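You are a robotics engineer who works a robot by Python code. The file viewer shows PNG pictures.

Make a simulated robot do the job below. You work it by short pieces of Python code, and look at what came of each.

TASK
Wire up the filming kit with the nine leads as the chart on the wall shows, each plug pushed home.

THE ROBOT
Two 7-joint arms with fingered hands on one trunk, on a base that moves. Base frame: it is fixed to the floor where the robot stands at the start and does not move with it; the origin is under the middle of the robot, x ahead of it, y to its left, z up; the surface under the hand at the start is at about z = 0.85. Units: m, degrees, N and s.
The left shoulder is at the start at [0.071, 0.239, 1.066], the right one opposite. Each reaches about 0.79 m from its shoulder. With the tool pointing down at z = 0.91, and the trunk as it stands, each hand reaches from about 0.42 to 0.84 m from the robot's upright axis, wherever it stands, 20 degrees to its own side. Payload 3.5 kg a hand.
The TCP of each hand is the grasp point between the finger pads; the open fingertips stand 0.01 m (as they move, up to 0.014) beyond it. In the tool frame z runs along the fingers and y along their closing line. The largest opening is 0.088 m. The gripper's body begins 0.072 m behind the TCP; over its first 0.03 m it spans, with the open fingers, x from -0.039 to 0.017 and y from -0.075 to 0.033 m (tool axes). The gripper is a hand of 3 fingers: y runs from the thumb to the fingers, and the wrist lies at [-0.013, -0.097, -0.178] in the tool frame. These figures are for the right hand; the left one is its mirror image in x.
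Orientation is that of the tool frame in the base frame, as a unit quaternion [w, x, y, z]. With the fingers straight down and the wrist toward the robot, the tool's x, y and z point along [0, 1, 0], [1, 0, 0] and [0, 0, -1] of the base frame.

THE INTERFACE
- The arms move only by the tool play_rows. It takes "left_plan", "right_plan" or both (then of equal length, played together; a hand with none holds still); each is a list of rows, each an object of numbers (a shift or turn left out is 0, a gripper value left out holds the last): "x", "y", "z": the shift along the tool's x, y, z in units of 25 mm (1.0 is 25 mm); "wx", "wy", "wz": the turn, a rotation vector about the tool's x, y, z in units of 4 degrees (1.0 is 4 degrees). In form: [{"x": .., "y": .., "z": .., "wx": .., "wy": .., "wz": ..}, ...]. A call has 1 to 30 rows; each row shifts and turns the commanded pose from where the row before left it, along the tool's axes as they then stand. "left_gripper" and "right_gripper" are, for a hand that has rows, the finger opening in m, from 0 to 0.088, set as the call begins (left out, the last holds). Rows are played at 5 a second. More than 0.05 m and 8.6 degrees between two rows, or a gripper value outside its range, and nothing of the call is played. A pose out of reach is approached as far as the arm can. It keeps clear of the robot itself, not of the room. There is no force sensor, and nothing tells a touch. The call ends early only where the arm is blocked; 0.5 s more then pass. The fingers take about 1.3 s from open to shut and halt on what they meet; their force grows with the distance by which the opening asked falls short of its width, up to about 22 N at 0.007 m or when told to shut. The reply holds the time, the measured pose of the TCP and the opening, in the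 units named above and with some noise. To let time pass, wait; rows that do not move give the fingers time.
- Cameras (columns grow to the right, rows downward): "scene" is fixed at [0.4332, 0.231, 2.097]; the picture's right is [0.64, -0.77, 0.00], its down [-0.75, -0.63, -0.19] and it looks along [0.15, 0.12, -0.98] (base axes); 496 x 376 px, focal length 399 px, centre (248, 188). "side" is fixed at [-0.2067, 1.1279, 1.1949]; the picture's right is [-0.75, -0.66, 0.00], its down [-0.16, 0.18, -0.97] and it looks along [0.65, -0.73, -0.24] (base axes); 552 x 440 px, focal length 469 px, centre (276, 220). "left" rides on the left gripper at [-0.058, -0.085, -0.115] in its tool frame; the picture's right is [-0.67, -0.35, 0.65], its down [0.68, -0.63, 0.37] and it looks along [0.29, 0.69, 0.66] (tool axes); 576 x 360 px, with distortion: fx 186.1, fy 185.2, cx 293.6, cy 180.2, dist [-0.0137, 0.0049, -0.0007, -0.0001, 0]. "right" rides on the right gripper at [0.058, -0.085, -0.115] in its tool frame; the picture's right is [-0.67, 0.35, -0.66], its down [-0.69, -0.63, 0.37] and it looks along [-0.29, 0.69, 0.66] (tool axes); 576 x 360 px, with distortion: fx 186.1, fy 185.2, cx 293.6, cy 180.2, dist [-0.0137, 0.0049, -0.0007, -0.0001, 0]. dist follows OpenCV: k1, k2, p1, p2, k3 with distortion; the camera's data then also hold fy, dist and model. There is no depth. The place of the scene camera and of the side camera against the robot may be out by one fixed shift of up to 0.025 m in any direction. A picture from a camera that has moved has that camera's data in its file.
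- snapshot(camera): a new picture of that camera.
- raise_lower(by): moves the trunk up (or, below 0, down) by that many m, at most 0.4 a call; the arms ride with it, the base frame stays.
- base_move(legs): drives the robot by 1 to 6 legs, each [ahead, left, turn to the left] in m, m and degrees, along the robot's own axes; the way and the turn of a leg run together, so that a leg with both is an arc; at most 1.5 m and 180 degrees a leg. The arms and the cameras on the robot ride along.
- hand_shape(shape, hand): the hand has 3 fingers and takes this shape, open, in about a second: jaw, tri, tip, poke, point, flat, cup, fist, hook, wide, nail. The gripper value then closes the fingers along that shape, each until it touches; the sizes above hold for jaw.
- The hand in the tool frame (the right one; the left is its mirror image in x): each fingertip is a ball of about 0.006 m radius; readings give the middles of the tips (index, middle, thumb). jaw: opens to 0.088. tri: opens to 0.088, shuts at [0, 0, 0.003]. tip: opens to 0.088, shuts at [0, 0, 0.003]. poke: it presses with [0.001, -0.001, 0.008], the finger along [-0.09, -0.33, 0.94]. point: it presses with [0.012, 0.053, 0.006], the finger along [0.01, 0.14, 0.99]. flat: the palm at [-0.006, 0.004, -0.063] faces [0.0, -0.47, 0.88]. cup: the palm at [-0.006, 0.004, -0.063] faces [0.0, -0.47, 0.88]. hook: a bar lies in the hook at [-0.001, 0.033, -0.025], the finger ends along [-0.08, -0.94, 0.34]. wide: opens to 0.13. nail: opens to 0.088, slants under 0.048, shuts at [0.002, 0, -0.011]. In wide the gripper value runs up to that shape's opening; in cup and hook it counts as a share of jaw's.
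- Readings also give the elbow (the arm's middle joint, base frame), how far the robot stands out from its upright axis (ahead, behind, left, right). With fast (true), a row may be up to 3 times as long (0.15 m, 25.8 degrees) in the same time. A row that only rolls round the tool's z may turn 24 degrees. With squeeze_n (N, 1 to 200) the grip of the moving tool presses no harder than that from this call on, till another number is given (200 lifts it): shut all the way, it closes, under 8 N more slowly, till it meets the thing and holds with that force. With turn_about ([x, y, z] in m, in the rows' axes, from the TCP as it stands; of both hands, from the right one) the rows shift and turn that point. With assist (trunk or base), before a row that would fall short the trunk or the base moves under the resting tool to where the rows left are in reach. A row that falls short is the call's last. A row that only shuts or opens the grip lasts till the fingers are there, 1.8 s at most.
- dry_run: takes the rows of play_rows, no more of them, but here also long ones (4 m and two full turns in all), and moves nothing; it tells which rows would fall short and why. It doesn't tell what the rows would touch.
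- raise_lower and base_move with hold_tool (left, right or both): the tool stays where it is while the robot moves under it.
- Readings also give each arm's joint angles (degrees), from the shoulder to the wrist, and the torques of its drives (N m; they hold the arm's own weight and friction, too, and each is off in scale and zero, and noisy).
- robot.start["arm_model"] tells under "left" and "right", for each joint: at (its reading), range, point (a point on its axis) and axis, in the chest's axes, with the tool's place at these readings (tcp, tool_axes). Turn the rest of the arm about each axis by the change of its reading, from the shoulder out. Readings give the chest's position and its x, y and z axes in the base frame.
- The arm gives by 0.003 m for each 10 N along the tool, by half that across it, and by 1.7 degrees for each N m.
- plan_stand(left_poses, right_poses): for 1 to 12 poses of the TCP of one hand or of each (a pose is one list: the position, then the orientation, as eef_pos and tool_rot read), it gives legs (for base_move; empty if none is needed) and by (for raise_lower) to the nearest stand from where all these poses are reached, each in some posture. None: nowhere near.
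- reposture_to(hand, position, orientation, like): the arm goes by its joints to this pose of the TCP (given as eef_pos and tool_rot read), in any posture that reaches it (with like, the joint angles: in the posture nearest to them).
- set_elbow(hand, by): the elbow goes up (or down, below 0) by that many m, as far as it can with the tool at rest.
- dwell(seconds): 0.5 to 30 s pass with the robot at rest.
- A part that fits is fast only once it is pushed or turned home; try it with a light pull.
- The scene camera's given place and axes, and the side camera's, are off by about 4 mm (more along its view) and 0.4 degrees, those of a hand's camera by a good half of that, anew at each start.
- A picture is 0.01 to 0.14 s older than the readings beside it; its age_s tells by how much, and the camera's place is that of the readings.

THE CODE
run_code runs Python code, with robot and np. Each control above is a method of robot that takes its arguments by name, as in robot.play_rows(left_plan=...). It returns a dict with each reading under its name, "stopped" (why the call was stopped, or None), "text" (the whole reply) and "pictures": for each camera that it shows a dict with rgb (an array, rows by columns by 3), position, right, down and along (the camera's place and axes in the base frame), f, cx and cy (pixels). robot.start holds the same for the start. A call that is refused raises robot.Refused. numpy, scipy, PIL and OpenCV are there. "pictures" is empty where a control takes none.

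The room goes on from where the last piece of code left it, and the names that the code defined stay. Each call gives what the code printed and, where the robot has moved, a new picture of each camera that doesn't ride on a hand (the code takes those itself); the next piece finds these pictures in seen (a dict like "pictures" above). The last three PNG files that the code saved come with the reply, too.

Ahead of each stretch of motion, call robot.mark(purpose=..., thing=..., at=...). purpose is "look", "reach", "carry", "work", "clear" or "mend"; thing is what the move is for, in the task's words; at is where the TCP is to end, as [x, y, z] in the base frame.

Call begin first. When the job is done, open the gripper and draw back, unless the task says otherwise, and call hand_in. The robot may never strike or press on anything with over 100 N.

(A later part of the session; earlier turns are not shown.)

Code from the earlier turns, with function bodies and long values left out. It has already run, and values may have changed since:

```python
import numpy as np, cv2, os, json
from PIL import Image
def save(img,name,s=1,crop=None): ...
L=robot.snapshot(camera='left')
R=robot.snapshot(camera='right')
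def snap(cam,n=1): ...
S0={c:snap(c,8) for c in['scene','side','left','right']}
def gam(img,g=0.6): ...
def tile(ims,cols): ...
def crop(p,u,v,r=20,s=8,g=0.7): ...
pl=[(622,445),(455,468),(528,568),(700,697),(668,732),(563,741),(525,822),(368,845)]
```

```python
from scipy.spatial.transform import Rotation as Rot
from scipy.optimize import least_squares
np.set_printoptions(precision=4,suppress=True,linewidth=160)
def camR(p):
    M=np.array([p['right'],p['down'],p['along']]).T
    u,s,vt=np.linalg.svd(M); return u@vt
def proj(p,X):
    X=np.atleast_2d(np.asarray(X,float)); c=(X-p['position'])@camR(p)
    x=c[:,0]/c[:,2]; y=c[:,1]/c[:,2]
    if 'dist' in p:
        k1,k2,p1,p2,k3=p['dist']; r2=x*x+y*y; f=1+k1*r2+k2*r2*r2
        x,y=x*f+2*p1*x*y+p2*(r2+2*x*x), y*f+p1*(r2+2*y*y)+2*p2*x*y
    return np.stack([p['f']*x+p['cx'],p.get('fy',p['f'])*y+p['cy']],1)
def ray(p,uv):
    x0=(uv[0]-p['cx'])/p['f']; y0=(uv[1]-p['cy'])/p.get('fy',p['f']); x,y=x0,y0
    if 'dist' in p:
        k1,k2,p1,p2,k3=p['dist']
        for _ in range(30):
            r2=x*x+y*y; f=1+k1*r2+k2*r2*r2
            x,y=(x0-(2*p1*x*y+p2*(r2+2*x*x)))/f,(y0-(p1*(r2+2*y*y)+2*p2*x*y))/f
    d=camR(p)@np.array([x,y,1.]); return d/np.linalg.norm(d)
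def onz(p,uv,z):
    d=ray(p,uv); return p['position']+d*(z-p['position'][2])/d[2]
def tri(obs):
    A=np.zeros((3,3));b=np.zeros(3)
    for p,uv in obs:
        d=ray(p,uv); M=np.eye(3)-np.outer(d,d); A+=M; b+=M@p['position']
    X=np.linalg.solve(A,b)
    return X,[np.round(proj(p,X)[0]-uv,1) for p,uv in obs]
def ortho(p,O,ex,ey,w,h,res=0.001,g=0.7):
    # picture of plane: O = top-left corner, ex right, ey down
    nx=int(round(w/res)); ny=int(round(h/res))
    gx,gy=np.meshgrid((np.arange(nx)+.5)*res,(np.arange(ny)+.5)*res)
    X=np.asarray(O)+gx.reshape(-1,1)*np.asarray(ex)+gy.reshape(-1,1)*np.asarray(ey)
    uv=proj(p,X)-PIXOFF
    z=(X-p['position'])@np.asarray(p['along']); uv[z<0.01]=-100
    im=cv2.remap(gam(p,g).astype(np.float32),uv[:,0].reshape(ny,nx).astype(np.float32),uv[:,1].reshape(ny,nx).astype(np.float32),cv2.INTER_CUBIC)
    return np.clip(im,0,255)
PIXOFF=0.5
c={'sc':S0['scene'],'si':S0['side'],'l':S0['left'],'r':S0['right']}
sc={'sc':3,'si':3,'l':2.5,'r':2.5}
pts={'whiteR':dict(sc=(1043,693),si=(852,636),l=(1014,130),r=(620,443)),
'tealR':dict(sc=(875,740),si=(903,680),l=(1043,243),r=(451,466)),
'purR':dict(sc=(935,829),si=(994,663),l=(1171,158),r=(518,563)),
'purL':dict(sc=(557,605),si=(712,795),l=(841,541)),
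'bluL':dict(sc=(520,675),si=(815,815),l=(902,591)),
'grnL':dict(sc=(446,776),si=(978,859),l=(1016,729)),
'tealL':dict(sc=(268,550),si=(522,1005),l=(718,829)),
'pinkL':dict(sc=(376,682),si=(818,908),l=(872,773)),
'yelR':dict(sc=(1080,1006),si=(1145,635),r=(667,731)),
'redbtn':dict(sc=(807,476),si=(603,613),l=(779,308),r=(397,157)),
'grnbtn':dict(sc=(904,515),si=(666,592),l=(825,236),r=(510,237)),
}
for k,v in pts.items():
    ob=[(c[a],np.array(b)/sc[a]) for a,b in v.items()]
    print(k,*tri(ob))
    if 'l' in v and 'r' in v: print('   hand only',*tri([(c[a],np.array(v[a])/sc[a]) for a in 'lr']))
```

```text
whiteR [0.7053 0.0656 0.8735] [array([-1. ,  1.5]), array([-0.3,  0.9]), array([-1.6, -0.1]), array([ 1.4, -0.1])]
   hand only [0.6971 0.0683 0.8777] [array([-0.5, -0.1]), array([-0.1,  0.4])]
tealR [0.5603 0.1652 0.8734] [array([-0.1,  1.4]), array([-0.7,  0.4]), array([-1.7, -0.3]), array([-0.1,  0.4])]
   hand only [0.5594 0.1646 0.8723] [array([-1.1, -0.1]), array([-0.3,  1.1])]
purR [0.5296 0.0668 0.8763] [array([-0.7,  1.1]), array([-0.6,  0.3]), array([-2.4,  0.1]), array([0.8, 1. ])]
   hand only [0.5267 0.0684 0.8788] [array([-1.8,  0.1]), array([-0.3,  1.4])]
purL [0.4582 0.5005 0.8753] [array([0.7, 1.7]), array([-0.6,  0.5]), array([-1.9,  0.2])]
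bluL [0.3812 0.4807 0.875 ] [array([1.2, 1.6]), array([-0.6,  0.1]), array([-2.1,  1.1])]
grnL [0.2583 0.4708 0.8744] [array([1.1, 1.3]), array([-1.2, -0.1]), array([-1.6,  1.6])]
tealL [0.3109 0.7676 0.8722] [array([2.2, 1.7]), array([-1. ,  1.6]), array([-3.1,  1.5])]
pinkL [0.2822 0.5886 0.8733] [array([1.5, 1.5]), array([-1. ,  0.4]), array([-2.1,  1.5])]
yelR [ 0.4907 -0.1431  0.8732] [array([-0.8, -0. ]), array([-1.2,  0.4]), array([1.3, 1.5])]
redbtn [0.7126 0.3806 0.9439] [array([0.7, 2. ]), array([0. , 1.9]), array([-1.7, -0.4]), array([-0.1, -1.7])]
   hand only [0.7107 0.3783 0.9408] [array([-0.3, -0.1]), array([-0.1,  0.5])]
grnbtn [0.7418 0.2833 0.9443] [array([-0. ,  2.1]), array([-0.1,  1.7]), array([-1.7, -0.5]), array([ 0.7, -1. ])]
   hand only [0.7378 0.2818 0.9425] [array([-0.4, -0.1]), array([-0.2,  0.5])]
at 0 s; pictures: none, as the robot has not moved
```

```python
def topview(p,z,x0,x1,y0,y1,res=0.001,g=0.7,grid=0.1):
    im=ortho(p,[x1,y1,z],[0,-1,0],[-1,0,0],y1-y0,x1-x0,res,g).astype(np.uint8).copy()
    for x in np.arange(np.ceil(x0/grid)*grid,x1,grid):
        r=int((x1-x)/res); cv2.line(im,(0,r),(12,r),(255,255,0),1); cv2.putText(im,'%.2f'%x,(14,r+4),0,0.4,(255,255,0),1)
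        for y in np.arange(np.ceil(y0/grid)*grid,y1,grid):
            cv2.drawMarker(im,(int((y1-y)/res),r),(0,255,255),cv2.MARKER_CROSS,5,1)
    for y in np.arange(np.ceil(y0/grid)*grid,y1,grid):
        cc=int((y1-y)/res); cv2.line(im,(cc,0),(cc,12),(255,255,0),1); cv2.putText(im,'%.2f'%y,(cc-14,24),0,0.4,(255,255,0),1)
    return im
save(topview(S0['scene'],0.865,-0.05,1.1,-0.45,1.0),'top.png')
for a,b in [((157,681),(788,1170)),((373,300),None),((462,160),None),((1355,572),None),((1135,1125),None)]:
    print(onz(S0['scene'],np.array(a)/3,0.862), None if b is None else tri([(S0['scene'],np.array(a)/3),(S0['side'],np.array(b)/3)]))
print(onz(S0['side'],np.array((1292,641))/3,0.862))
```

```text
[0.137  0.7723 0.862 ] (array([0.1359, 0.7696, 0.8646]), [array([-0. ,  0.8]), array([-1.9, -0.2])])
[0.5848 0.8894 0.862 ] None
[0.7714 0.9281 0.862 ] None
[ 1.0248 -0.1099  0.862 ] None
[ 0.4394 -0.2543  0.862 ] None
[ 0.3851 -0.2715  0.862 ]
at 0 s; pictures: top.png
```

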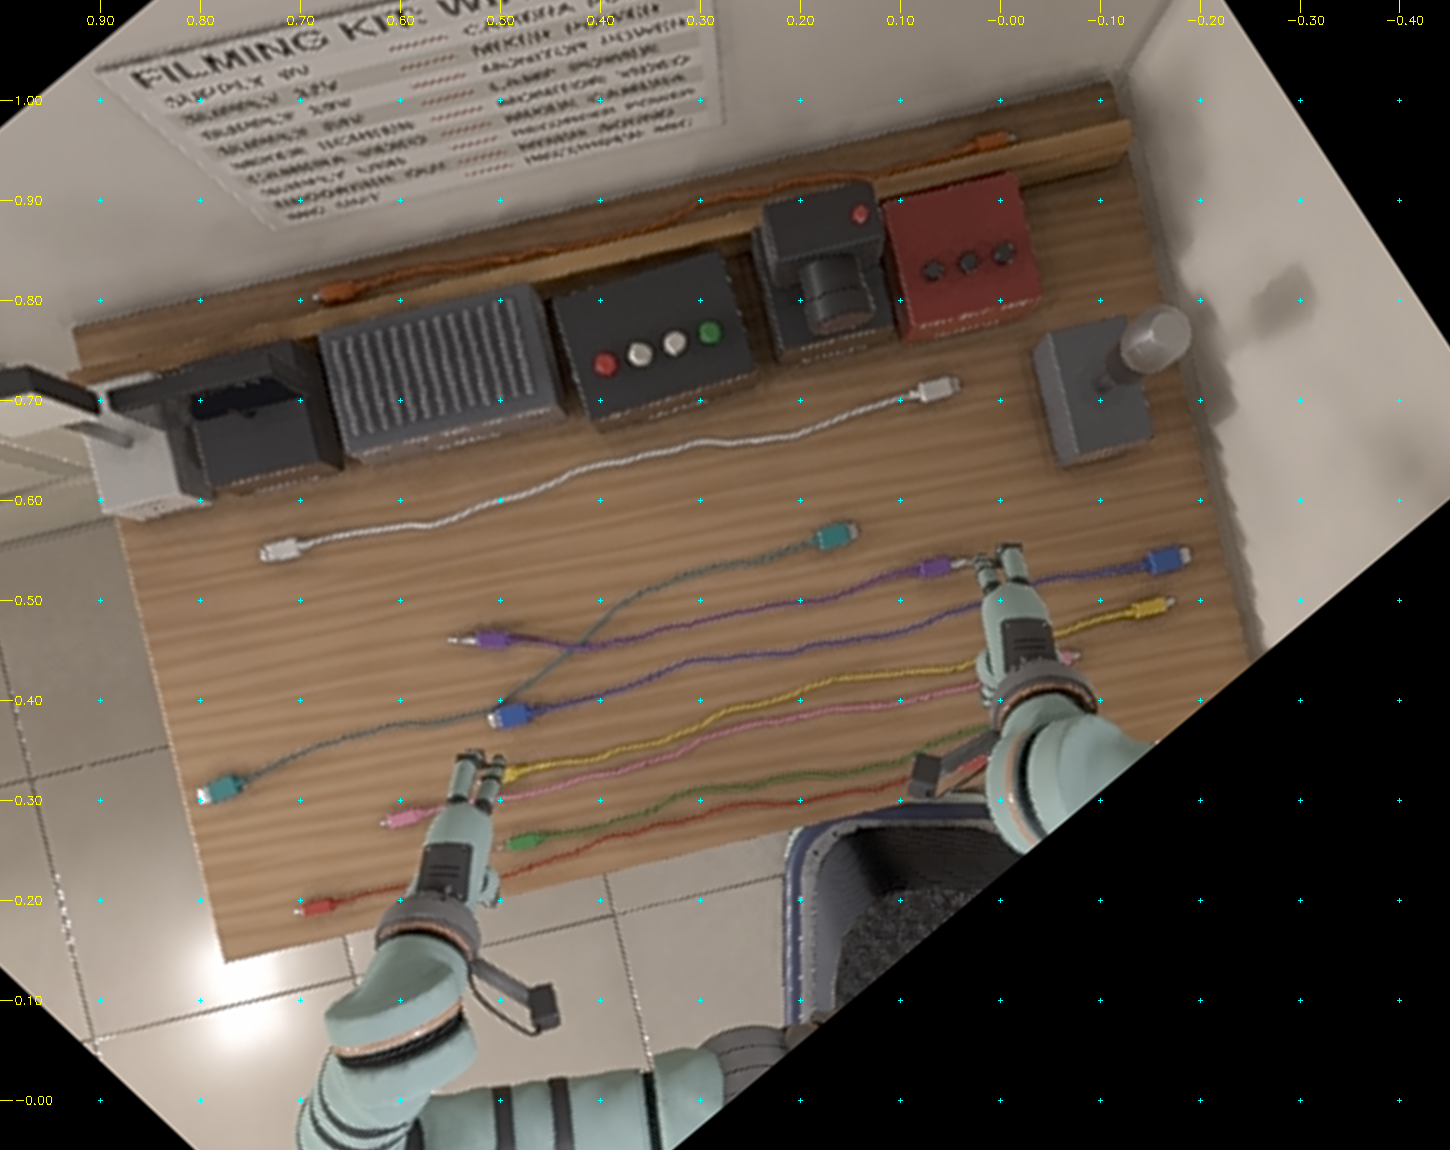

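```python
TH=np.radians(13.7)
A=np.array([np.cos(TH),np.sin(TH),0]); B=np.array([-np.sin(TH),np.cos(TH),0]); Z=np.array([0,0,1.])
TM=np.array([A,B,Z]).T
def W(a,b=None,z=None):
    return TM@(np.array(a,float) if b is None else np.array([a,b,z],float))
def T(X): return np.asarray(X)@TM
def q2R(q): return Rot.from_quat([q[1],q[2],q[3],q[0]]).as_matrix()
def R2q(R):
    x,y,z,w=Rot.from_matrix(R).as_quat(); return [float(w),float(x),float(y),float(z)]
def rv(v): return Rot.from_rotvec(np.radians(np.asarray(v,float))).as_matrix()
SG={'left':1,'right':-1}
def gripR(hand,yaw,tilt=15,roll=0,pitch=0):
    # plug points at heading yaw (deg, table frame, 0=+a, 90=+b); tool x = SG*plug dir (before tilt)
    d=rv([0,0,yaw])@A; x=SG[hand]*d; z=-Z; y=np.cross(z,x)
    R=np.array([x,y,z]).T
    R=rv(np.cross(d,Z)*pitch)@rv(d*roll)@R
    return R@rv([0,SG[hand]*tilt,0])
print(T(gripR('right',0).T)); print(T(gripR('left',90).T))
def pose(p,R): return [float(v) for v in p]+R2q(R)
def ps(l=None,r=None):
    k={}
    if l: k['left_poses']=l
    if r: k['right_poses']=r
    o=robot.plan_stand(**k); return o
o=ps([pose(W(0.935,0.46,0.87),gripR('left',90))],[pose(W(0.935,-0.21,0.87),gripR('right',-90))]); print(o)
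o=ps([pose(W(0.74,0.68,0.9),gripR('left',0))]); print(o['text'])
o=ps([pose(W(0.74,0.3,0.9),gripR('left',0))],[pose(W(0.74,-0.12,0.9),gripR('right',0))]); print(o['text'])
print(robot.dry_run(right_plan=[{'z':4},{'y':4},{'y':4},{'y':4},{'y':4}]))
print([m for m in dir(robot) if not m.startswith('_')])
```

```text
[[-0.9659 -0.     -0.2588]
 [ 0.      1.      0.    ]
 [ 0.2588  0.     -0.9659]]
[[ 0.      0.9659  0.2588]
 [ 1.     -0.      0.    ]
 [ 0.      0.2588 -0.9659]]
{'stopped': None, 'text': 'legs: None\nby: None', 'legs': None, 'by': None, 'pictures': {}}
legs: [[-0.15, 0.6, 0.0], [0.0, 0.0, -30.0]]
by: -0.1
legs: [[0.0, 0.225, 0.0], [0.0, 0.0, 15.0]]
by: -0.1
{'stopped': None, 'text': 'right hand would fall short: row 4, 5 (row 4: the arm is stretched; short by 0.076 m and 0.0 degrees; no clear posture reaches the last pose from here; it does with the base 0.3 m ahead and 0.0 to the left; with assist the robot looks for a place from which the rows are in reach)\nright fingertips at the last pose, as now bent (base frame): [[0.91, 0.071, 1.083], [0.911, 0.057, 1.082], [0.811, 0.066, 1.084]]', 'right hand would fall short': 'row 4, 5 (row 4: the arm is stretched; short by 0.076 m and 0.0 degrees; no clear posture reaches the last pose from here; it does with the base 0.3 m ahead and 0.0 to the left; with assist the robot looks for a place from which the rows are in reach)', 'right fingertips at the last pose, as now bent (base frame)': [[0.91, 0.071, 1.083], [0.911, 0.057, 1.082], [0.811, 0.066, 1.084]], 'pictures': {}}
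['Refused', 'start']
at 0 s; pictures: scene, side
```

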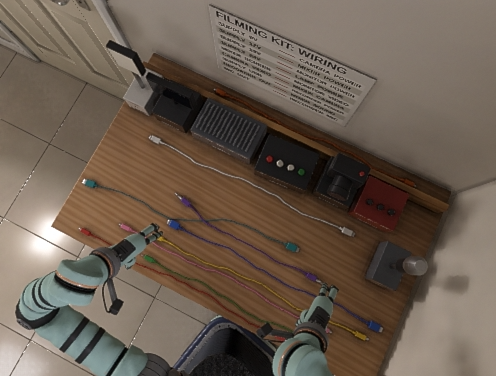

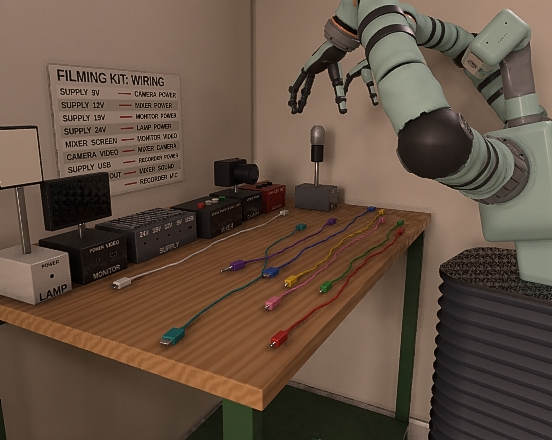

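```python
AM=robot.start['arm_model']
def fk_chest(hand,q,full=False):
    m=AM[hand]; R=np.eye(3); t=np.zeros(3); P=[];AX=[]
    for i in range(7):
        p=R@np.array(m['point'][i])+t; ax=R@np.array(m['axis'][i]); ax/=np.linalg.norm(ax)
        P.append(p);AX.append(ax)
        Ri=Rot.from_rotvec(ax*np.radians(q[i]-m['at'][i])).as_matrix()
        R=Ri@R; t=Ri@(t-p)+p
    M=np.array(m['tool_axes']).T; u,s,vt=np.linalg.svd(M); M=u@vt
    tcp=R@np.array(m['tcp'])+t; Rt=R@M
    return (tcp,Rt,np.array(P),np.array(AX)) if full else (tcp,Rt)
def chest_of(st):
    M=np.array(st['chest axes']).T; u,s,vt=np.linalg.svd(M); return np.array(st['chest position']),u@vt
def fk(hand,q,ch):
    tcp,Rt,P,AX=fk_chest(hand,q,True); cp,cR=ch
    return cp+cR@tcp,cR@Rt,cp+P@cR.T,AX@cR.T
st=robot.start; ch=chest_of(st)
for h in['left','right']:
    p,R,P,AX=fk(h,st[h+'_joint angles'],ch); print(p,st[h+'_eef_pos']); print(P, st[h+'_elbow']); print(np.linalg.norm(np.diff(P,axis=0),axis=1)); print((P[4:]-p)@R, AX[4:]@R)
for a in [0.8,0.85,0.9,0.935]:
  for roll in [0,20]:
    o=ps([pose(W(a,0.46,0.87),gripR('left',90,15,roll))]); print(a,roll,o['legs'],o['by'],end=' | ')
    o=ps(None,[pose(W(a,-0.21,0.87),gripR('right',-90,15,-roll))]); print(o['legs'],o['by'])
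print(T(gripR('left',90,15,20).T),T(gripR('right',-90,15,-20).T))
```

```text
[0.3104 0.4314 1.1713] [0.3128, 0.4333, 1.1688]
[[0.082  0.1732 1.0579]
 [0.071  0.2393 1.0648]
 [0.0599 0.328  1.0772]
 [0.0499 0.5339 1.1302]
 [0.104  0.5228 1.2087]
 [0.2132 0.444  1.349 ]
 [0.2464 0.444  1.3051]] [0.0512, 0.5309, 1.1339]
[0.0674 0.0903 0.2128 0.096  0.1944 0.055 ]
[[ 0.0911 -0.2065 -0.0377]
 [ 0.0126 -0.0969 -0.1778]
 [ 0.0126 -0.0638 -0.1339]] [[ 0.4036 -0.5642  0.7203]
 [-0.2705 -0.958   0.0955]
 [ 0.     -0.6018 -0.7986]]
[0.4592 0.0656 1.1854] [0.4626, 0.0669, 1.1836]
[[ 0.0821 -0.1729  1.0579]
 [ 0.0996 -0.2292  1.0905]
 [ 0.157  -0.2361  1.1599]
 [ 0.2946 -0.2235  1.3218]
 [ 0.3285 -0.1383  1.35  ]
 [ 0.3622  0.0526  1.3632]
 [ 0.3953  0.0527  1.3193]] [0.2934, -0.2233, 1.3221]
[0.0673 0.0903 0.2128 0.0959 0.1944 0.055 ]
[[-0.2035 -0.1309 -0.1649]
 [-0.0126 -0.0969 -0.1778]
 [-0.0127 -0.0638 -0.1339]] [[ 0.9823  0.1749 -0.0663]
 [ 0.5971 -0.1999  0.7768]
 [ 0.      0.6018  0.7987]]
0.8 0 [[-0.075, 0.225, 0.0], [0.0, 0.0, -30.0]] -0.1 | [[0.0, 0.075, 0.0], [0.0, 0.0, 30.0]] -0.1
0.8 20 [[-0.075, 0.45, 0.0], [0.0, 0.0, -60.0]] 0.0 | [[0.0, 0.075, 0.0], [0.0, 0.0, 30.0]] -0.1
0.85 0 [[-0.075, 0.45, 0.0], [0.0, 0.0, -60.0]] 0.0 | [[0.0, 0.075, 0.0], [0.0, 0.0, 30.0]] -0.1
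0.85 20 [[-0.075, 0.45, 0.0], [0.0, 0.0, -60.0]] 0.0 | None None
0.9 0 [[-0.075, 0.45, 0.0], [0.0, 0.0, -60.0]] 0.0 | None None
0.9 20 [[0.375, 1.125, 0.0], [0.0, 0.0, -90.0]] 0.0 | None None
0.935 0 [[-0.075, 0.45, 0.0], [0.0, 0.0, -60.0]] -0.1 | None None
0.935 20 [[0.375, 1.125, 0.0], [0.0, 0.0, -90.0]] 0.0 | None None
[[ 0.0885  0.9659  0.2432]
 [ 0.9397 -0.     -0.342 ]
 [-0.3304  0.2588 -0.9077]] [[-0.0885  0.9659 -0.2432]
 [ 0.9397  0.     -0.342 ]
 [-0.3304 -0.2588 -0.9077]]
at 0 s; pictures: scene, side
```

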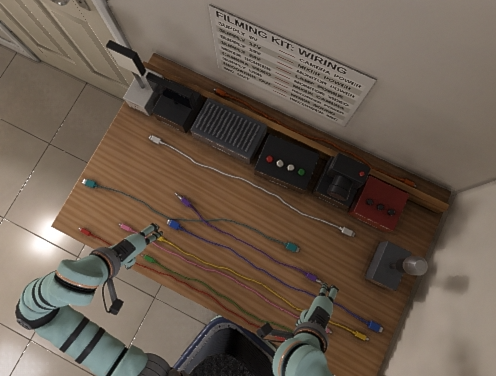

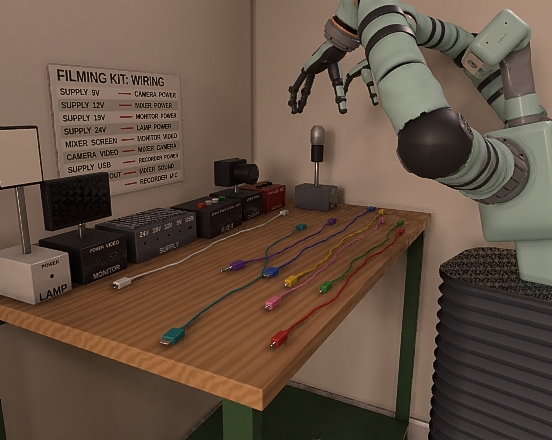

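```python
def standT(o):
    if o['legs'] is None: return None
    x=y=h=0
    for l in o['legs']:
        x+=l[0]*np.cos(np.radians(h))-l[1]*np.sin(np.radians(h)); y+=l[0]*np.sin(np.radians(h))+l[1]*np.cos(np.radians(h)); h+=l[2]
    return np.round(T([x,y,0])[:2],3).tolist(),round(h-13.7,1),o['by']
for a in [0.93]:
  for roll in [10,20,30,40,50]:
    l=[pose(W(a,0.46,0.875),gripR('left',90,0,-roll))]; r=[pose(W(a,-0.21,0.875),gripR('right',-90,0,roll))]
    print(a,roll,standT(ps(l)),standT(ps(None,r)),standT(ps(l,r)))
for tilt in [0,15,30]:
  for b in [0.68,0.5,0.3,0.1,-0.1,-0.2]:
    print(tilt,b,standT(ps([pose(W(0.74,b,0.9),gripR('left',0,tilt))])),standT(ps(None,[pose(W(0.74,b,0.9),gripR('right',0,tilt))])))
```

```text
0.93 10 ([0.034, 0.455], -73.7, 0.0) None None
0.93 20 ([0.034, 0.455], -73.7, -0.1) None None
0.93 30 ([0.034, 0.455], -73.7, -0.1) ([0.0, 0.0], 16.3, -0.1) None
0.93 40 ([0.034, 0.455], -73.7, 0.0) ([0.0, 0.0], 16.3, -0.1) None
0.93 50 ([0.016, 0.382], -73.7, -0.1) ([0.0, 0.0], 16.3, -0.1) None
0 0.68 ([0.467, 0.967], -13.7, 0.0) ([0.322, 1.002], -13.7, 0.0)
0 0.5 ([0.034, 0.455], -73.7, 0.0) ([0.394, 0.985], -13.7, 0.0)
0 0.3 ([0.034, 0.455], -73.7, 0.0) ([0.036, 0.146], 76.3, 0.0)
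0 0.1 ([0.036, 0.146], -73.7, 0.0) ([0.0, 0.0], 76.3, 0.0)
0 -0.1 ([0.018, 0.073], -73.7, 0.0) ([0.018, 0.073], 16.3, -0.1)
0 -0.2 ([0.0, 0.0], -73.7, 0.0) ([0.055, -0.091], 1.3, -0.1)
15 0.68 ([-0.004, 0.618], -43.7, -0.1) ([0.016, 0.382], 76.3, 0.0)
15 0.5 ([0.034, 0.455], -73.7, 0.0) ([0.036, 0.146], 76.3, 0.0)
15 0.3 ([-0.002, 0.309], -73.7, 0.0) ([0.0, 0.0], 76.3, -0.1)
15 0.1 ([0.0, 0.0], -28.7, -0.1) ([0.018, 0.073], 16.3, -0.1)
15 -0.1 ([0.0, 0.0], -73.7, 0.0) ([0.018, 0.073], 16.3, -0.1)
15 -0.2 ([0.0, 0.0], -73.7, 0.0) ([0.055, -0.091], 1.3, -0.1)
30 0.68 ([-0.004, 0.618], -28.7, -0.1) ([-0.039, 0.473], 46.3, -0.1)
30 0.5 ([-0.002, 0.309], -28.7, -0.1) ([0.051, 0.528], 1.3, -0.1)
30 0.3 ([0.018, 0.073], -13.7, -0.1) ([-0.002, 0.309], 16.3, -0.1)
30 0.1 ([0.0, 0.0], -28.7, -0.1) ([0.018, 0.073], 16.3, -0.1)
30 -0.1 ([0.0, 0.0], -28.7, -0.1) ([0.0, 0.0], 16.3, -0.1)
30 -0.2 ([0.0, 0.0], -73.7, 0.0) ([0.055, -0.091], 1.3, -0.1)
at 0 s; pictures: scene, side
```

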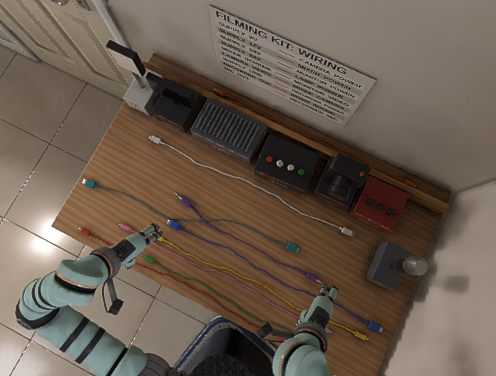

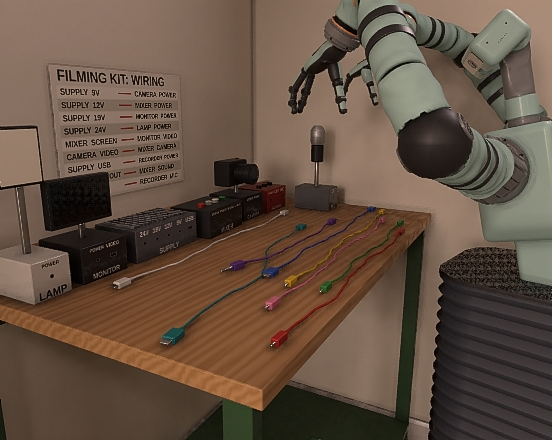

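```python
save(gam(S0['scene'],0.45),'a.png',8,(160,290,300,376))
save(gam(S0['left'],0.45),'b.png',7,(440,170,576,360))
save(gam(S0['side'],0.45),'c.png',4,(200,190,552,440))
```

```text
at 0 s; pictures: a.png, b.png, c.png
```

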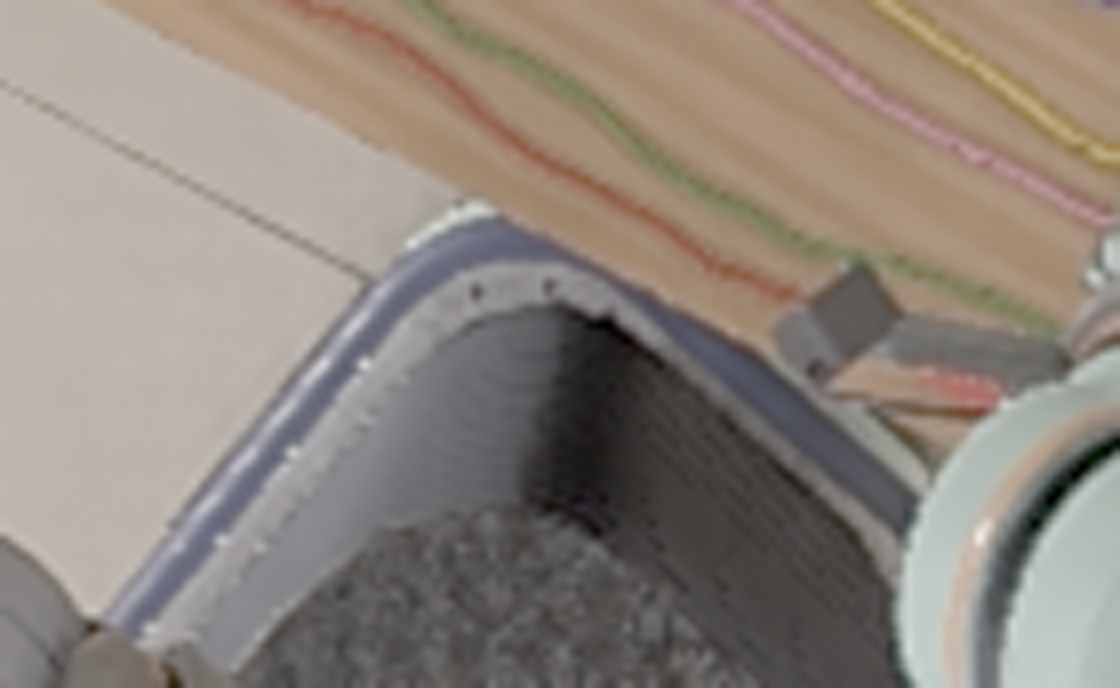

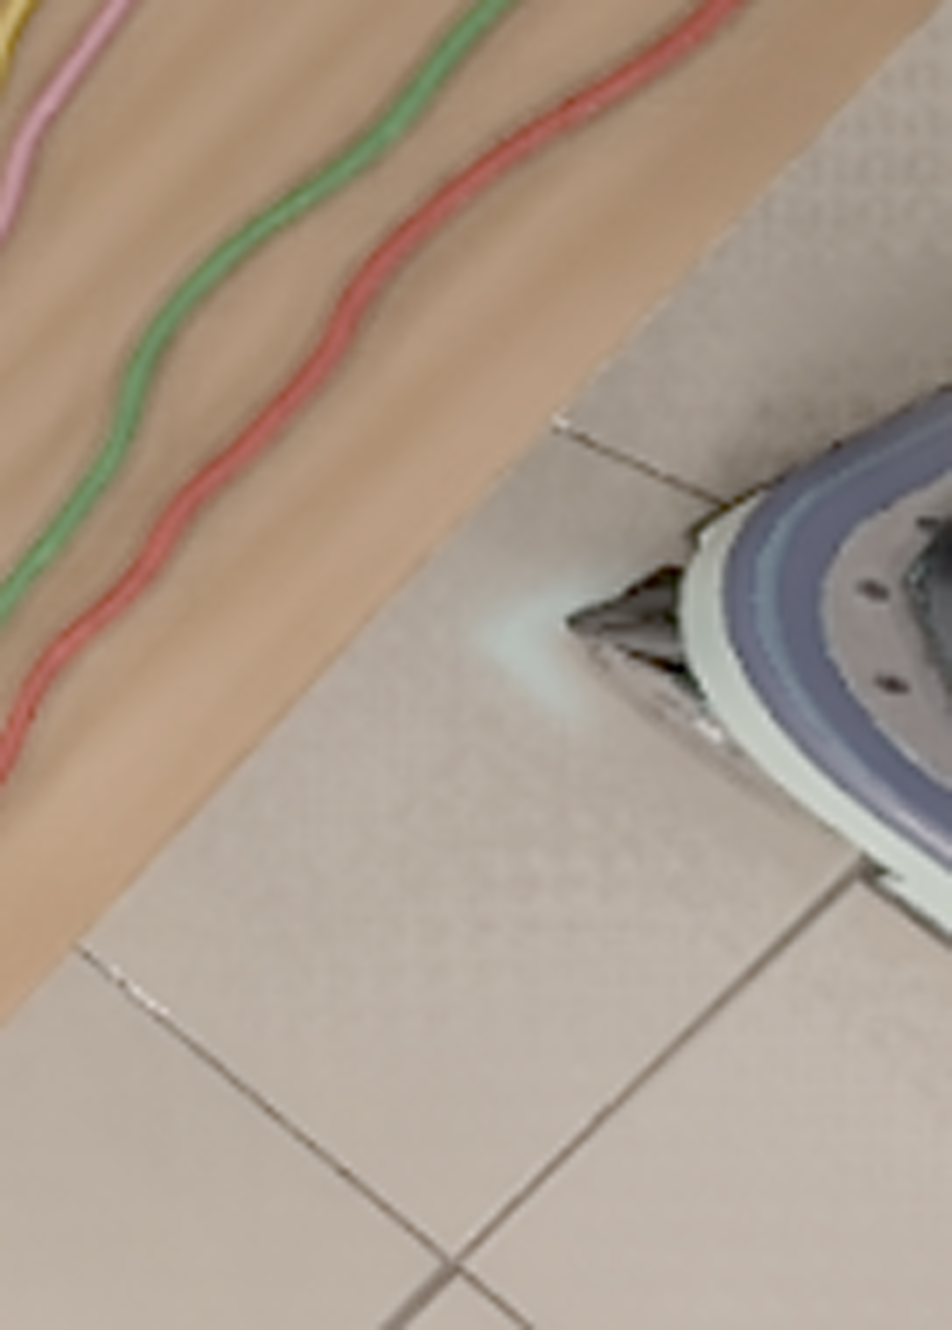

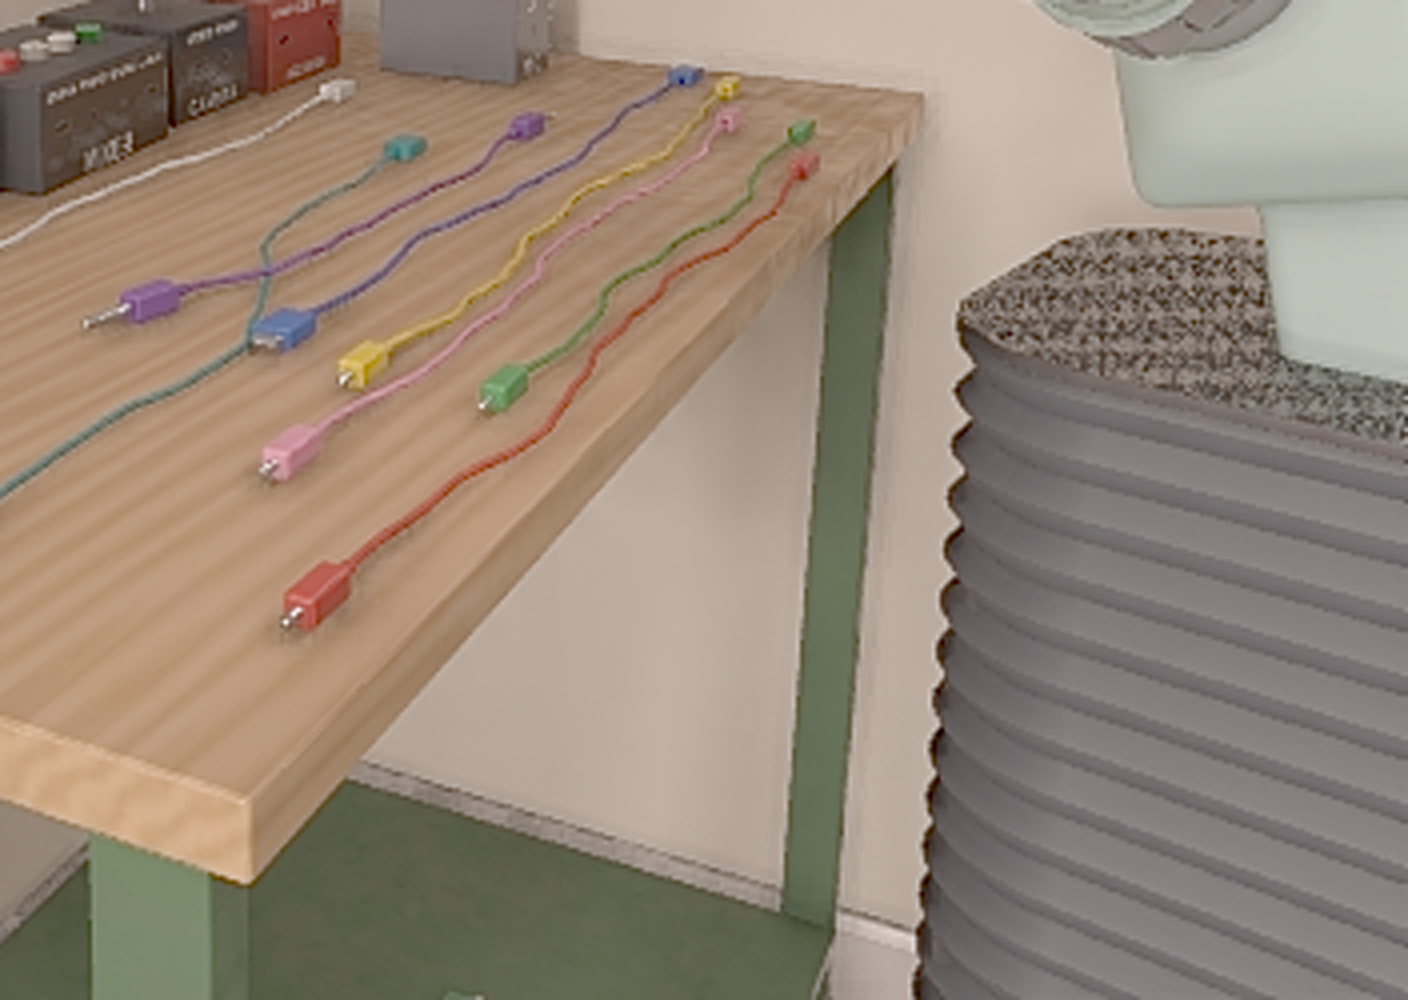

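```python
sc_,si_,l_,r_=S0['scene'],S0['side'],S0['left'],S0['right']
print(tri([(sc_,np.array((160+550/8,290+286/8))),(l_,np.array((440+873/7,170+590/7)))]))
print(tri([(sc_,np.array((160+477/8,290+292/8))),(l_,np.array((440+893/7,170+684/7)))]))
for z in[0,0.05,0.1,0.15,0.2]: print(z,onz(l_,(440+568/7,170+624/7),z),onz(l_,(440+700/7,170+540/7),z),onz(sc_,(160+900/8,290+440/8),z),onz(sc_,(160+700/8,290+325/8),z))
for z in[0.7,0.75,0.8]: print(z,onz(sc_,(160+530/8,290+510/8),z),onz(sc_,(160+720/8,290+630/8),z),onz(si_,(200+960/4,190+315/4),z))
for z in[0.15,0.2,0.25,0.3]: print('shelf',z,T(onz(si_,(200+833/4,190+935/4),z)),T(onz(si_,(200+820/4,190+990/4),z)))
print('leg',T(onz(si_,(200+893/4,190+170/4),0.80)),T(onz(si_,(200+923/4,190+95/4),0.862)))
```

```text
(array([0.1862, 0.1334, 0.2805]), [array([-0. ,  0.1]), array([-0.3, -0.1])])
(array([0.1593, 0.1619, 0.2867]), [array([-0. ,  0.1]), array([-0.3, -0.1])])
0 [0.2198 0.1766 0.    ] [0.2245 0.0946 0.    ] [ 0.2186 -0.1074  0.    ] [0.191  0.0315 0.    ]
0.05 [0.2201 0.1842 0.05  ] [0.2246 0.1055 0.05  ] [ 0.2237 -0.0993  0.05  ] [0.1967 0.0363 0.05  ]
0.1 [0.2204 0.1919 0.1   ] [0.2247 0.1164 0.1   ] [ 0.2288 -0.0912  0.1   ] [0.2025 0.041  0.1   ]
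0.15 [0.2207 0.1996 0.15  ] [0.2248 0.1273 0.15  ] [ 0.2339 -0.0832  0.15  ] [0.2083 0.0458 0.15  ]
0.2 [0.221  0.2073 0.2   ] [0.2249 0.1381 0.2   ] [ 0.239  -0.0751  0.2   ] [0.2141 0.0505 0.2   ]
0.7 [0.1712 0.1052 0.7   ] [0.186  0.0155 0.7   ] [ 0.3287 -0.2423  0.7   ]
0.75 [0.1806 0.1097 0.75  ] [0.1948 0.0232 0.75  ] [ 0.2746 -0.1039  0.75  ]
0.8 [0.19   0.1142 0.8   ] [0.2037 0.0309 0.8   ] [0.2205 0.0345 0.8   ]
shelf 0.15 [ 0.315  -0.2774  0.15  ] [ 0.309  -0.2044  0.15  ]
shelf 0.2 [ 0.3031 -0.2094  0.2   ] [ 0.2974 -0.1398  0.2   ]
shelf 0.25 [ 0.2912 -0.1413  0.25  ] [ 0.2858 -0.0753  0.25  ]
shelf 0.3 [ 0.2793 -0.0733  0.3   ] [ 0.2742 -0.0107  0.3   ]
leg [ 0.3268 -0.3482  0.8   ] [ 0.3094 -0.3539  0.862 ]
at 0 s; pictures: none, as the robot has not moved
```

```python
for i in range(3):
    o=robot.snapshot(camera='left'); p=o['pictures']['left']; print(p['position'],p['right'],p['along'],p['age_s'])
print(o['text'],o['taken'])
for h in['left','right']:
    p=S0[h]; R=q2R(st[h+'_tool_rot']); print(h,(p['position']-st[h+'_eef_pos'])@R, camR(p).T@R)
def toptab(p,z,a0,a1,b0,b1,res=0.001,g=0.7,grid=0.05):
    im=ortho(p,W(a1,b1,z),-B,-A,b1-b0,a1-a0,res,g).astype(np.uint8).copy()
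    if grid:
      for x in np.arange(np.ceil(a0/grid)*grid,a1,grid):
        r=int((a1-x)/res); cv2.putText(im,'%.3g'%round(x,3),(2,r+4),0,0.4,(255,255,0),1)
        for y in np.arange(np.ceil(b0/grid)*grid,b1,grid):
            cv2.drawMarker(im,(int((b1-y)/res),r),(0,255,255),cv2.MARKER_CROSS,5,1)
      for y in np.arange(np.ceil(b0/grid)*grid,b1,grid):
        cc=int((b1-y)/res); cv2.putText(im,'%.3g'%round(y,3),(cc-14,12),0,0.4,(255,255,0),1)
    return im
save(np.vstack([toptab(S0[k],0.932,0.55,1.0,-0.4,0.8,0.0008,0.5) for k in['scene','left','right']]),'a.png')
save(toptab(S0['scene'],0.875,0.28,1.0,-0.4,0.8,0.0008,0.7),'b.png')
```

```text
[0.2275 0.3744 1.2859] [-0.3503 -0.671  -0.6535] [ 0.6943  0.2824 -0.662 ] 0.023
[0.2275 0.3744 1.2859] [-0.3503 -0.671  -0.6535] [ 0.6943  0.2824 -0.662 ] 0.023
[0.2275 0.3744 1.2859] [-0.3503 -0.671  -0.6535] [ 0.6943  0.2824 -0.662 ] 0.023
taken 
left [-0.0591 -0.0855 -0.1169] [[-0.672  -0.3465  0.6545]
 [ 0.6838 -0.6296  0.3687]
 [ 0.2843  0.6954  0.66  ]]
right [ 0.0587 -0.0834 -0.1162] [[-0.6705  0.3491 -0.6546]
 [-0.6848 -0.6306  0.3651]
 [-0.2854  0.6931  0.6619]]
at 0 s; pictures: a.png, b.png
```

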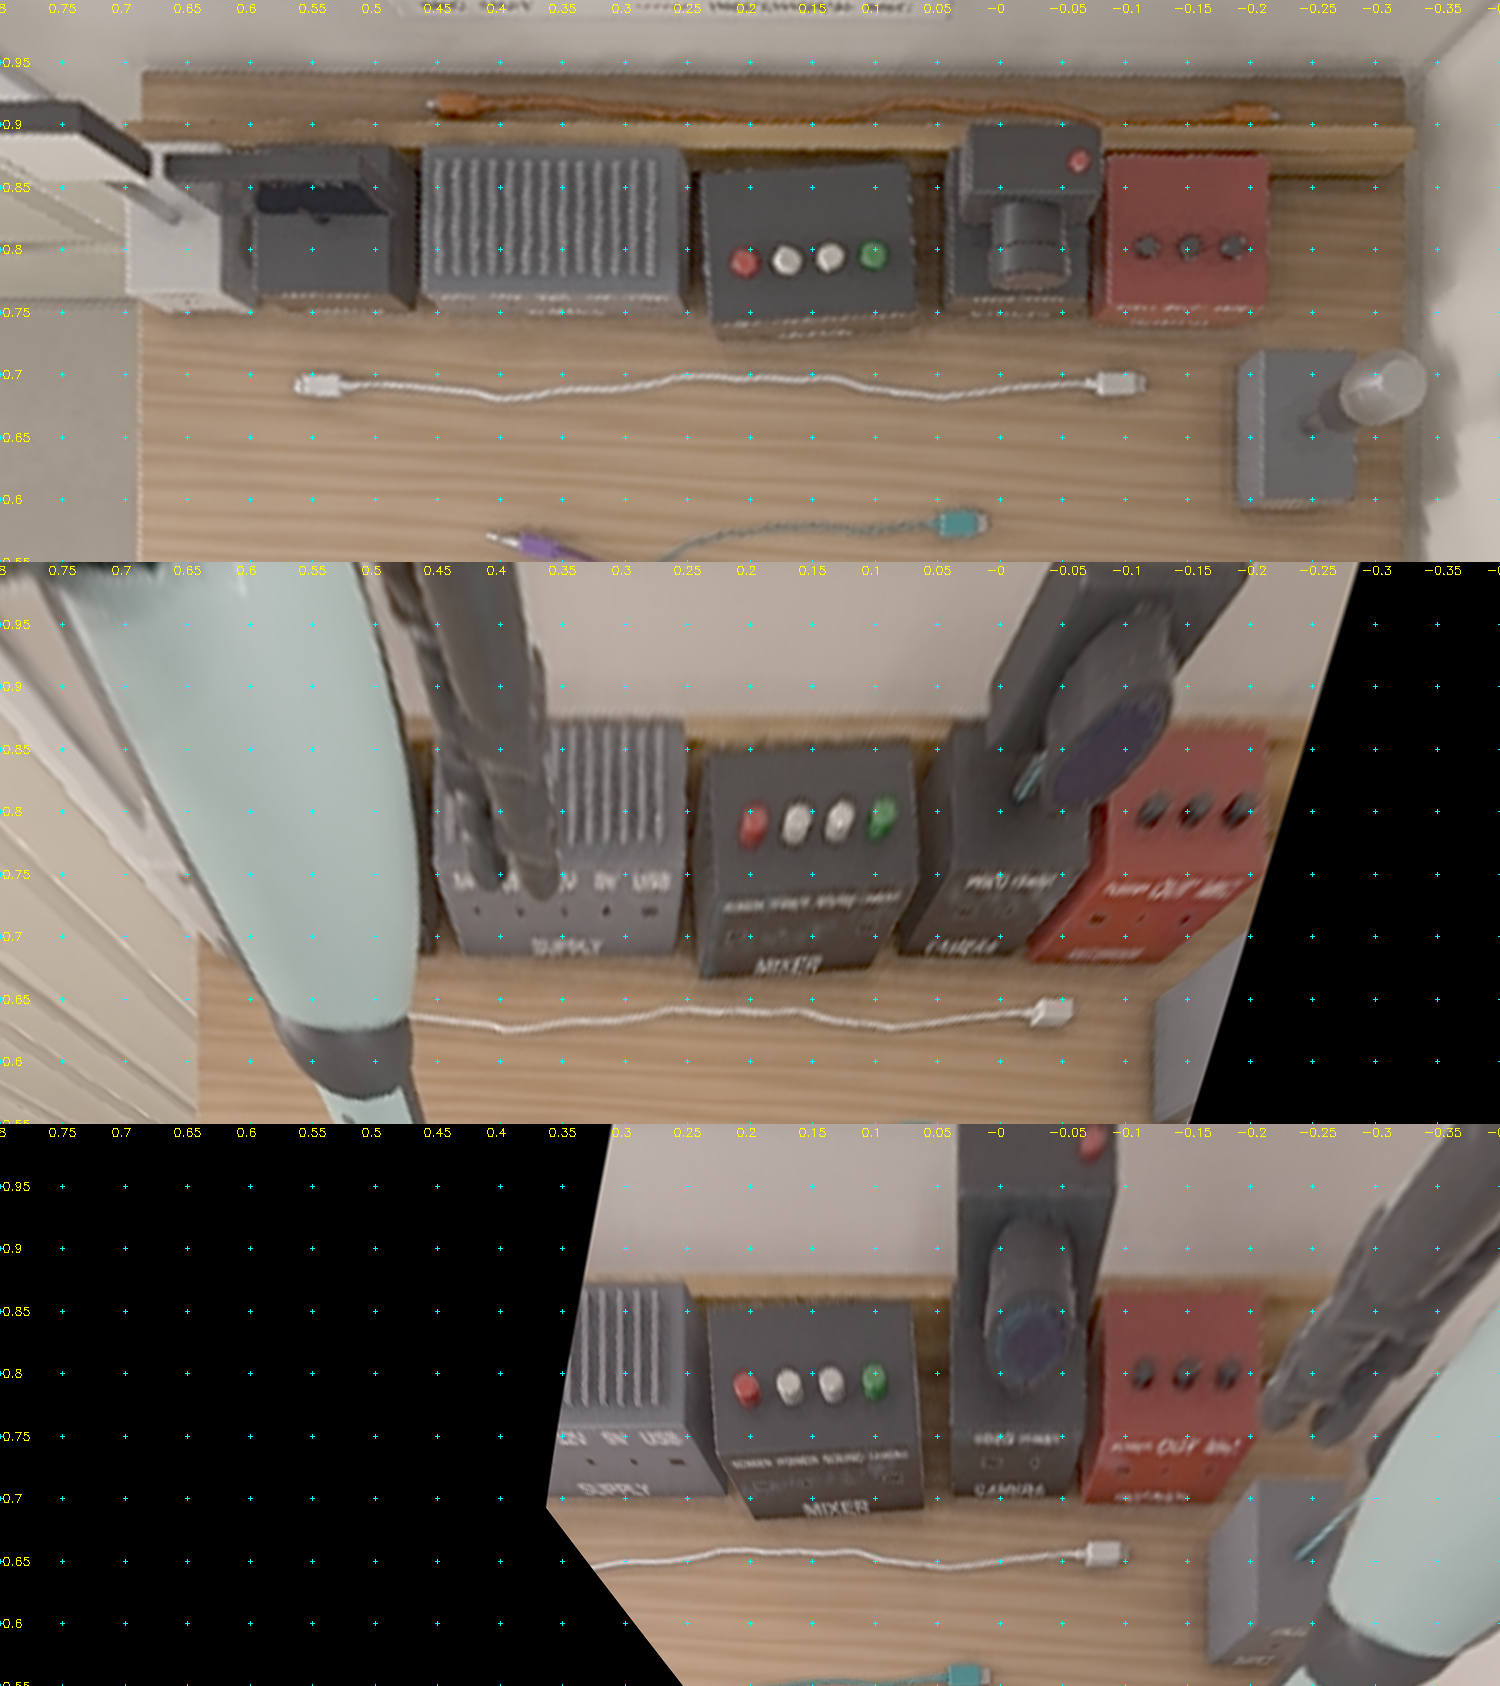

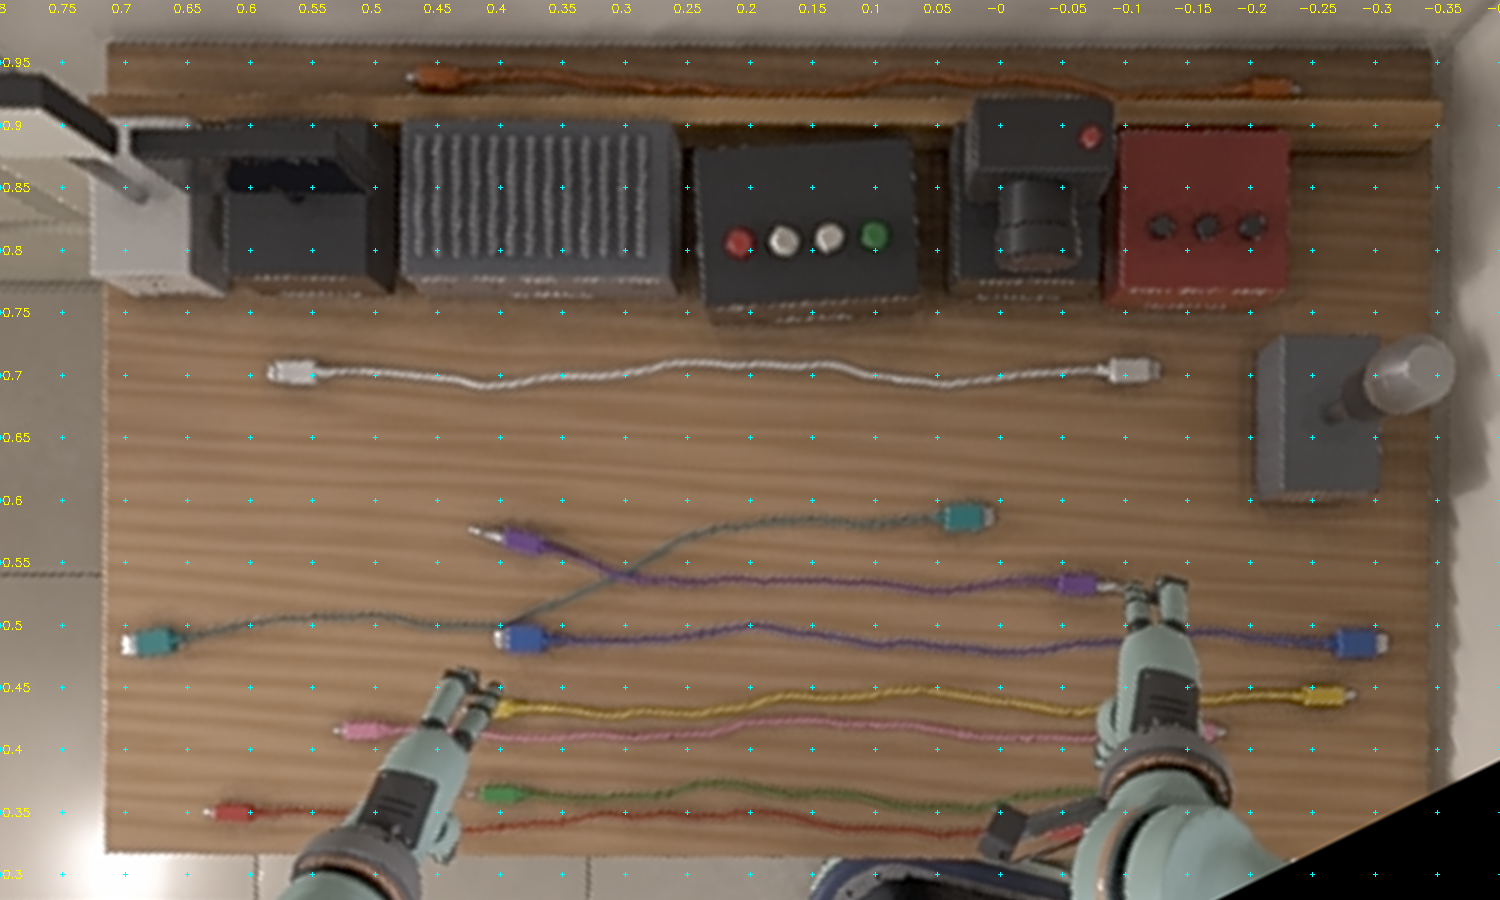

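```python
import pickle, time
LOG=[]; PICS=[]
ST=dict(robot.start)
def upd(o,tag=''):
    global ST
    for k,v in o.items():
        if k not in('pictures','text'): ST[k]=v
    LOG.append((tag,{k:v for k,v in o.items() if k!='pictures'}))
    if o.get('stopped'): print('STOPPED:',o['stopped'])
    return o
def base_now():
    x,y,h=ST['robot x, y, heading']; return T([x,y,0])[0],T([x,y,0])[1],h-13.7
def base_leg(a,b,hd=0):
    x,y,h=ST['robot x, y, heading']; tgt=W(a,b,0); d=rv([0,0,-h])@(tgt-np.array([x,y,0]))
    th=np.radians(hd+13.7-h)
    V=np.eye(2) if abs(th)<1e-6 else np.array([[np.sin(th),-(1-np.cos(th))],[1-np.cos(th),np.sin(th)]])/th
    u=np.linalg.solve(V,d[:2]); return [float(u[0]),float(u[1]),float(np.degrees(th))]
def shot(cam,tag=''):
    p=dict(robot.snapshot(camera=cam)['pictures'][cam]); p['rgb']=p['rgb'].astype(np.uint8); p['cam']=cam; p['tag']=tag; p['st']=dict(ST); p['id']=len(PICS)
    PICS.append(p); return p
for k in['scene','side','left','right']: shot(k,'start')
print('same picture each time:',np.abs(PICS[2]['rgb']-S0['left']['rgb']).max())
def show():
    print('t',ST['clock'],'base',np.round(base_now(),3),'trunk',ST['trunk travel left (down, up)'],'chest',T(ST['chest position']),'bow',round(np.degrees(np.arcsin(-ST['chest axes'][0][2])),1),'out',ST['stands out'])
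    for h in['left','right']:
        print(h,T(ST[h+'_eef_pos']),'w',ST[h+'_width'],'elbow',T(ST[h+'_elbow']),'q',ST[h+'_joint angles'])
leg=base_leg(0.05,0.14); print(leg)
robot.mark(purpose='reach',thing='white USB lead',at=W(0.703,0.56,0.875).tolist())
o=upd(robot.base_move(legs=[leg]),'base'); print(o['text']); show()
l=shot('left','b1'); r=shot('right','b1')
for h,p in(('left',l),('right',r)):
    R=q2R(ST[h+'_tool_rot']); print(h,(p['position']-ST[h+'_eef_pos'])@R,p['age_s'])
save(np.vstack([gam(l),gam(r)]),'a.png',2.5)
```

```text
same picture each time: 8.75
[0.03454552389205661, 0.1464598763103511, 13.799999999999999]
clock: 2.0
left_eef_pos: [0.218, 0.6456, 1.1688]
left_tool_rot: [0.0, 0.617, 0.787, -0.001]
left_width: 0.0876
left_shape: jaw
left_fingertips: [[-0.0043, 0.0493, 0.0014], [0.0095, 0.0489, 0.0038], [-0.0003, -0.0504, 0.0011]]
left_joint angles: [-38.7, 93.1, 107.8, 111.6, 154.9, -130.5, 72.0]
left_joint torques: [0.41, 6.45, 3.65, -1.79, -0.09, 0.13, 0.05]
left_elbow: [-0.0652, 0.6817, 1.1307]
right_eef_pos: [0.4501, 0.3261, 1.1831]
right_tool_rot: [0.001, 0.616, 0.787, 0.0]
right_width: 0.0874
right_shape: jaw
right_fingertips: [[0.0054, 0.0496, 0.0015], [-0.009, 0.05, 0.0032], [0.0003, -0.0507, 0.0014]]
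right_joint angles: [152.7, 37.2, -87.4, 85.2, -109.6, 105.3, -133.6]
right_joint torques: [7.52, 4.5, 3.13, -2.15, -0.23, -0.26, 0.06]
right_elbow: [0.3565, 0.0047, 1.3257]
trunk travel left (down, up): [-0.15, 0.305]
robot x, y, heading: [0.0175, 0.1487, 13.7]
stands out: [0.526, 0.265, 0.604, 0.296]
chest position: [0.0614, 0.1649, 1.0678]
chest axes: [[0.9416, 0.2316, -0.2444], [-0.2393, 0.9709, -0.0018], [0.2369, 0.0602, 0.9697]]
t 2.0 base [0.052 0.14  0.   ] trunk [-0.15, 0.305] chest [0.0987 0.1457 1.0678] bow 14.1 out [0.526, 0.265, 0.604, 0.296]
left [0.3647 0.5756 1.1688] w 0.0876 elbow [0.0981 0.6777 1.1307] q [-38.7, 93.1, 107.8, 111.6, 154.9, -130.5, 72.0]
right [0.5145 0.2102 1.1831] w 0.0874 elbow [ 0.3475 -0.0799  1.3257] q [152.7, 37.2, -87.4, 85.2, -109.6, 105.3, -133.6]
left [-0.0576 -0.0882 -0.1161] 0.027
right [ 0.0587 -0.0826 -0.1159] 0.041
at 2 s; pictures: scene, side, a.png
```

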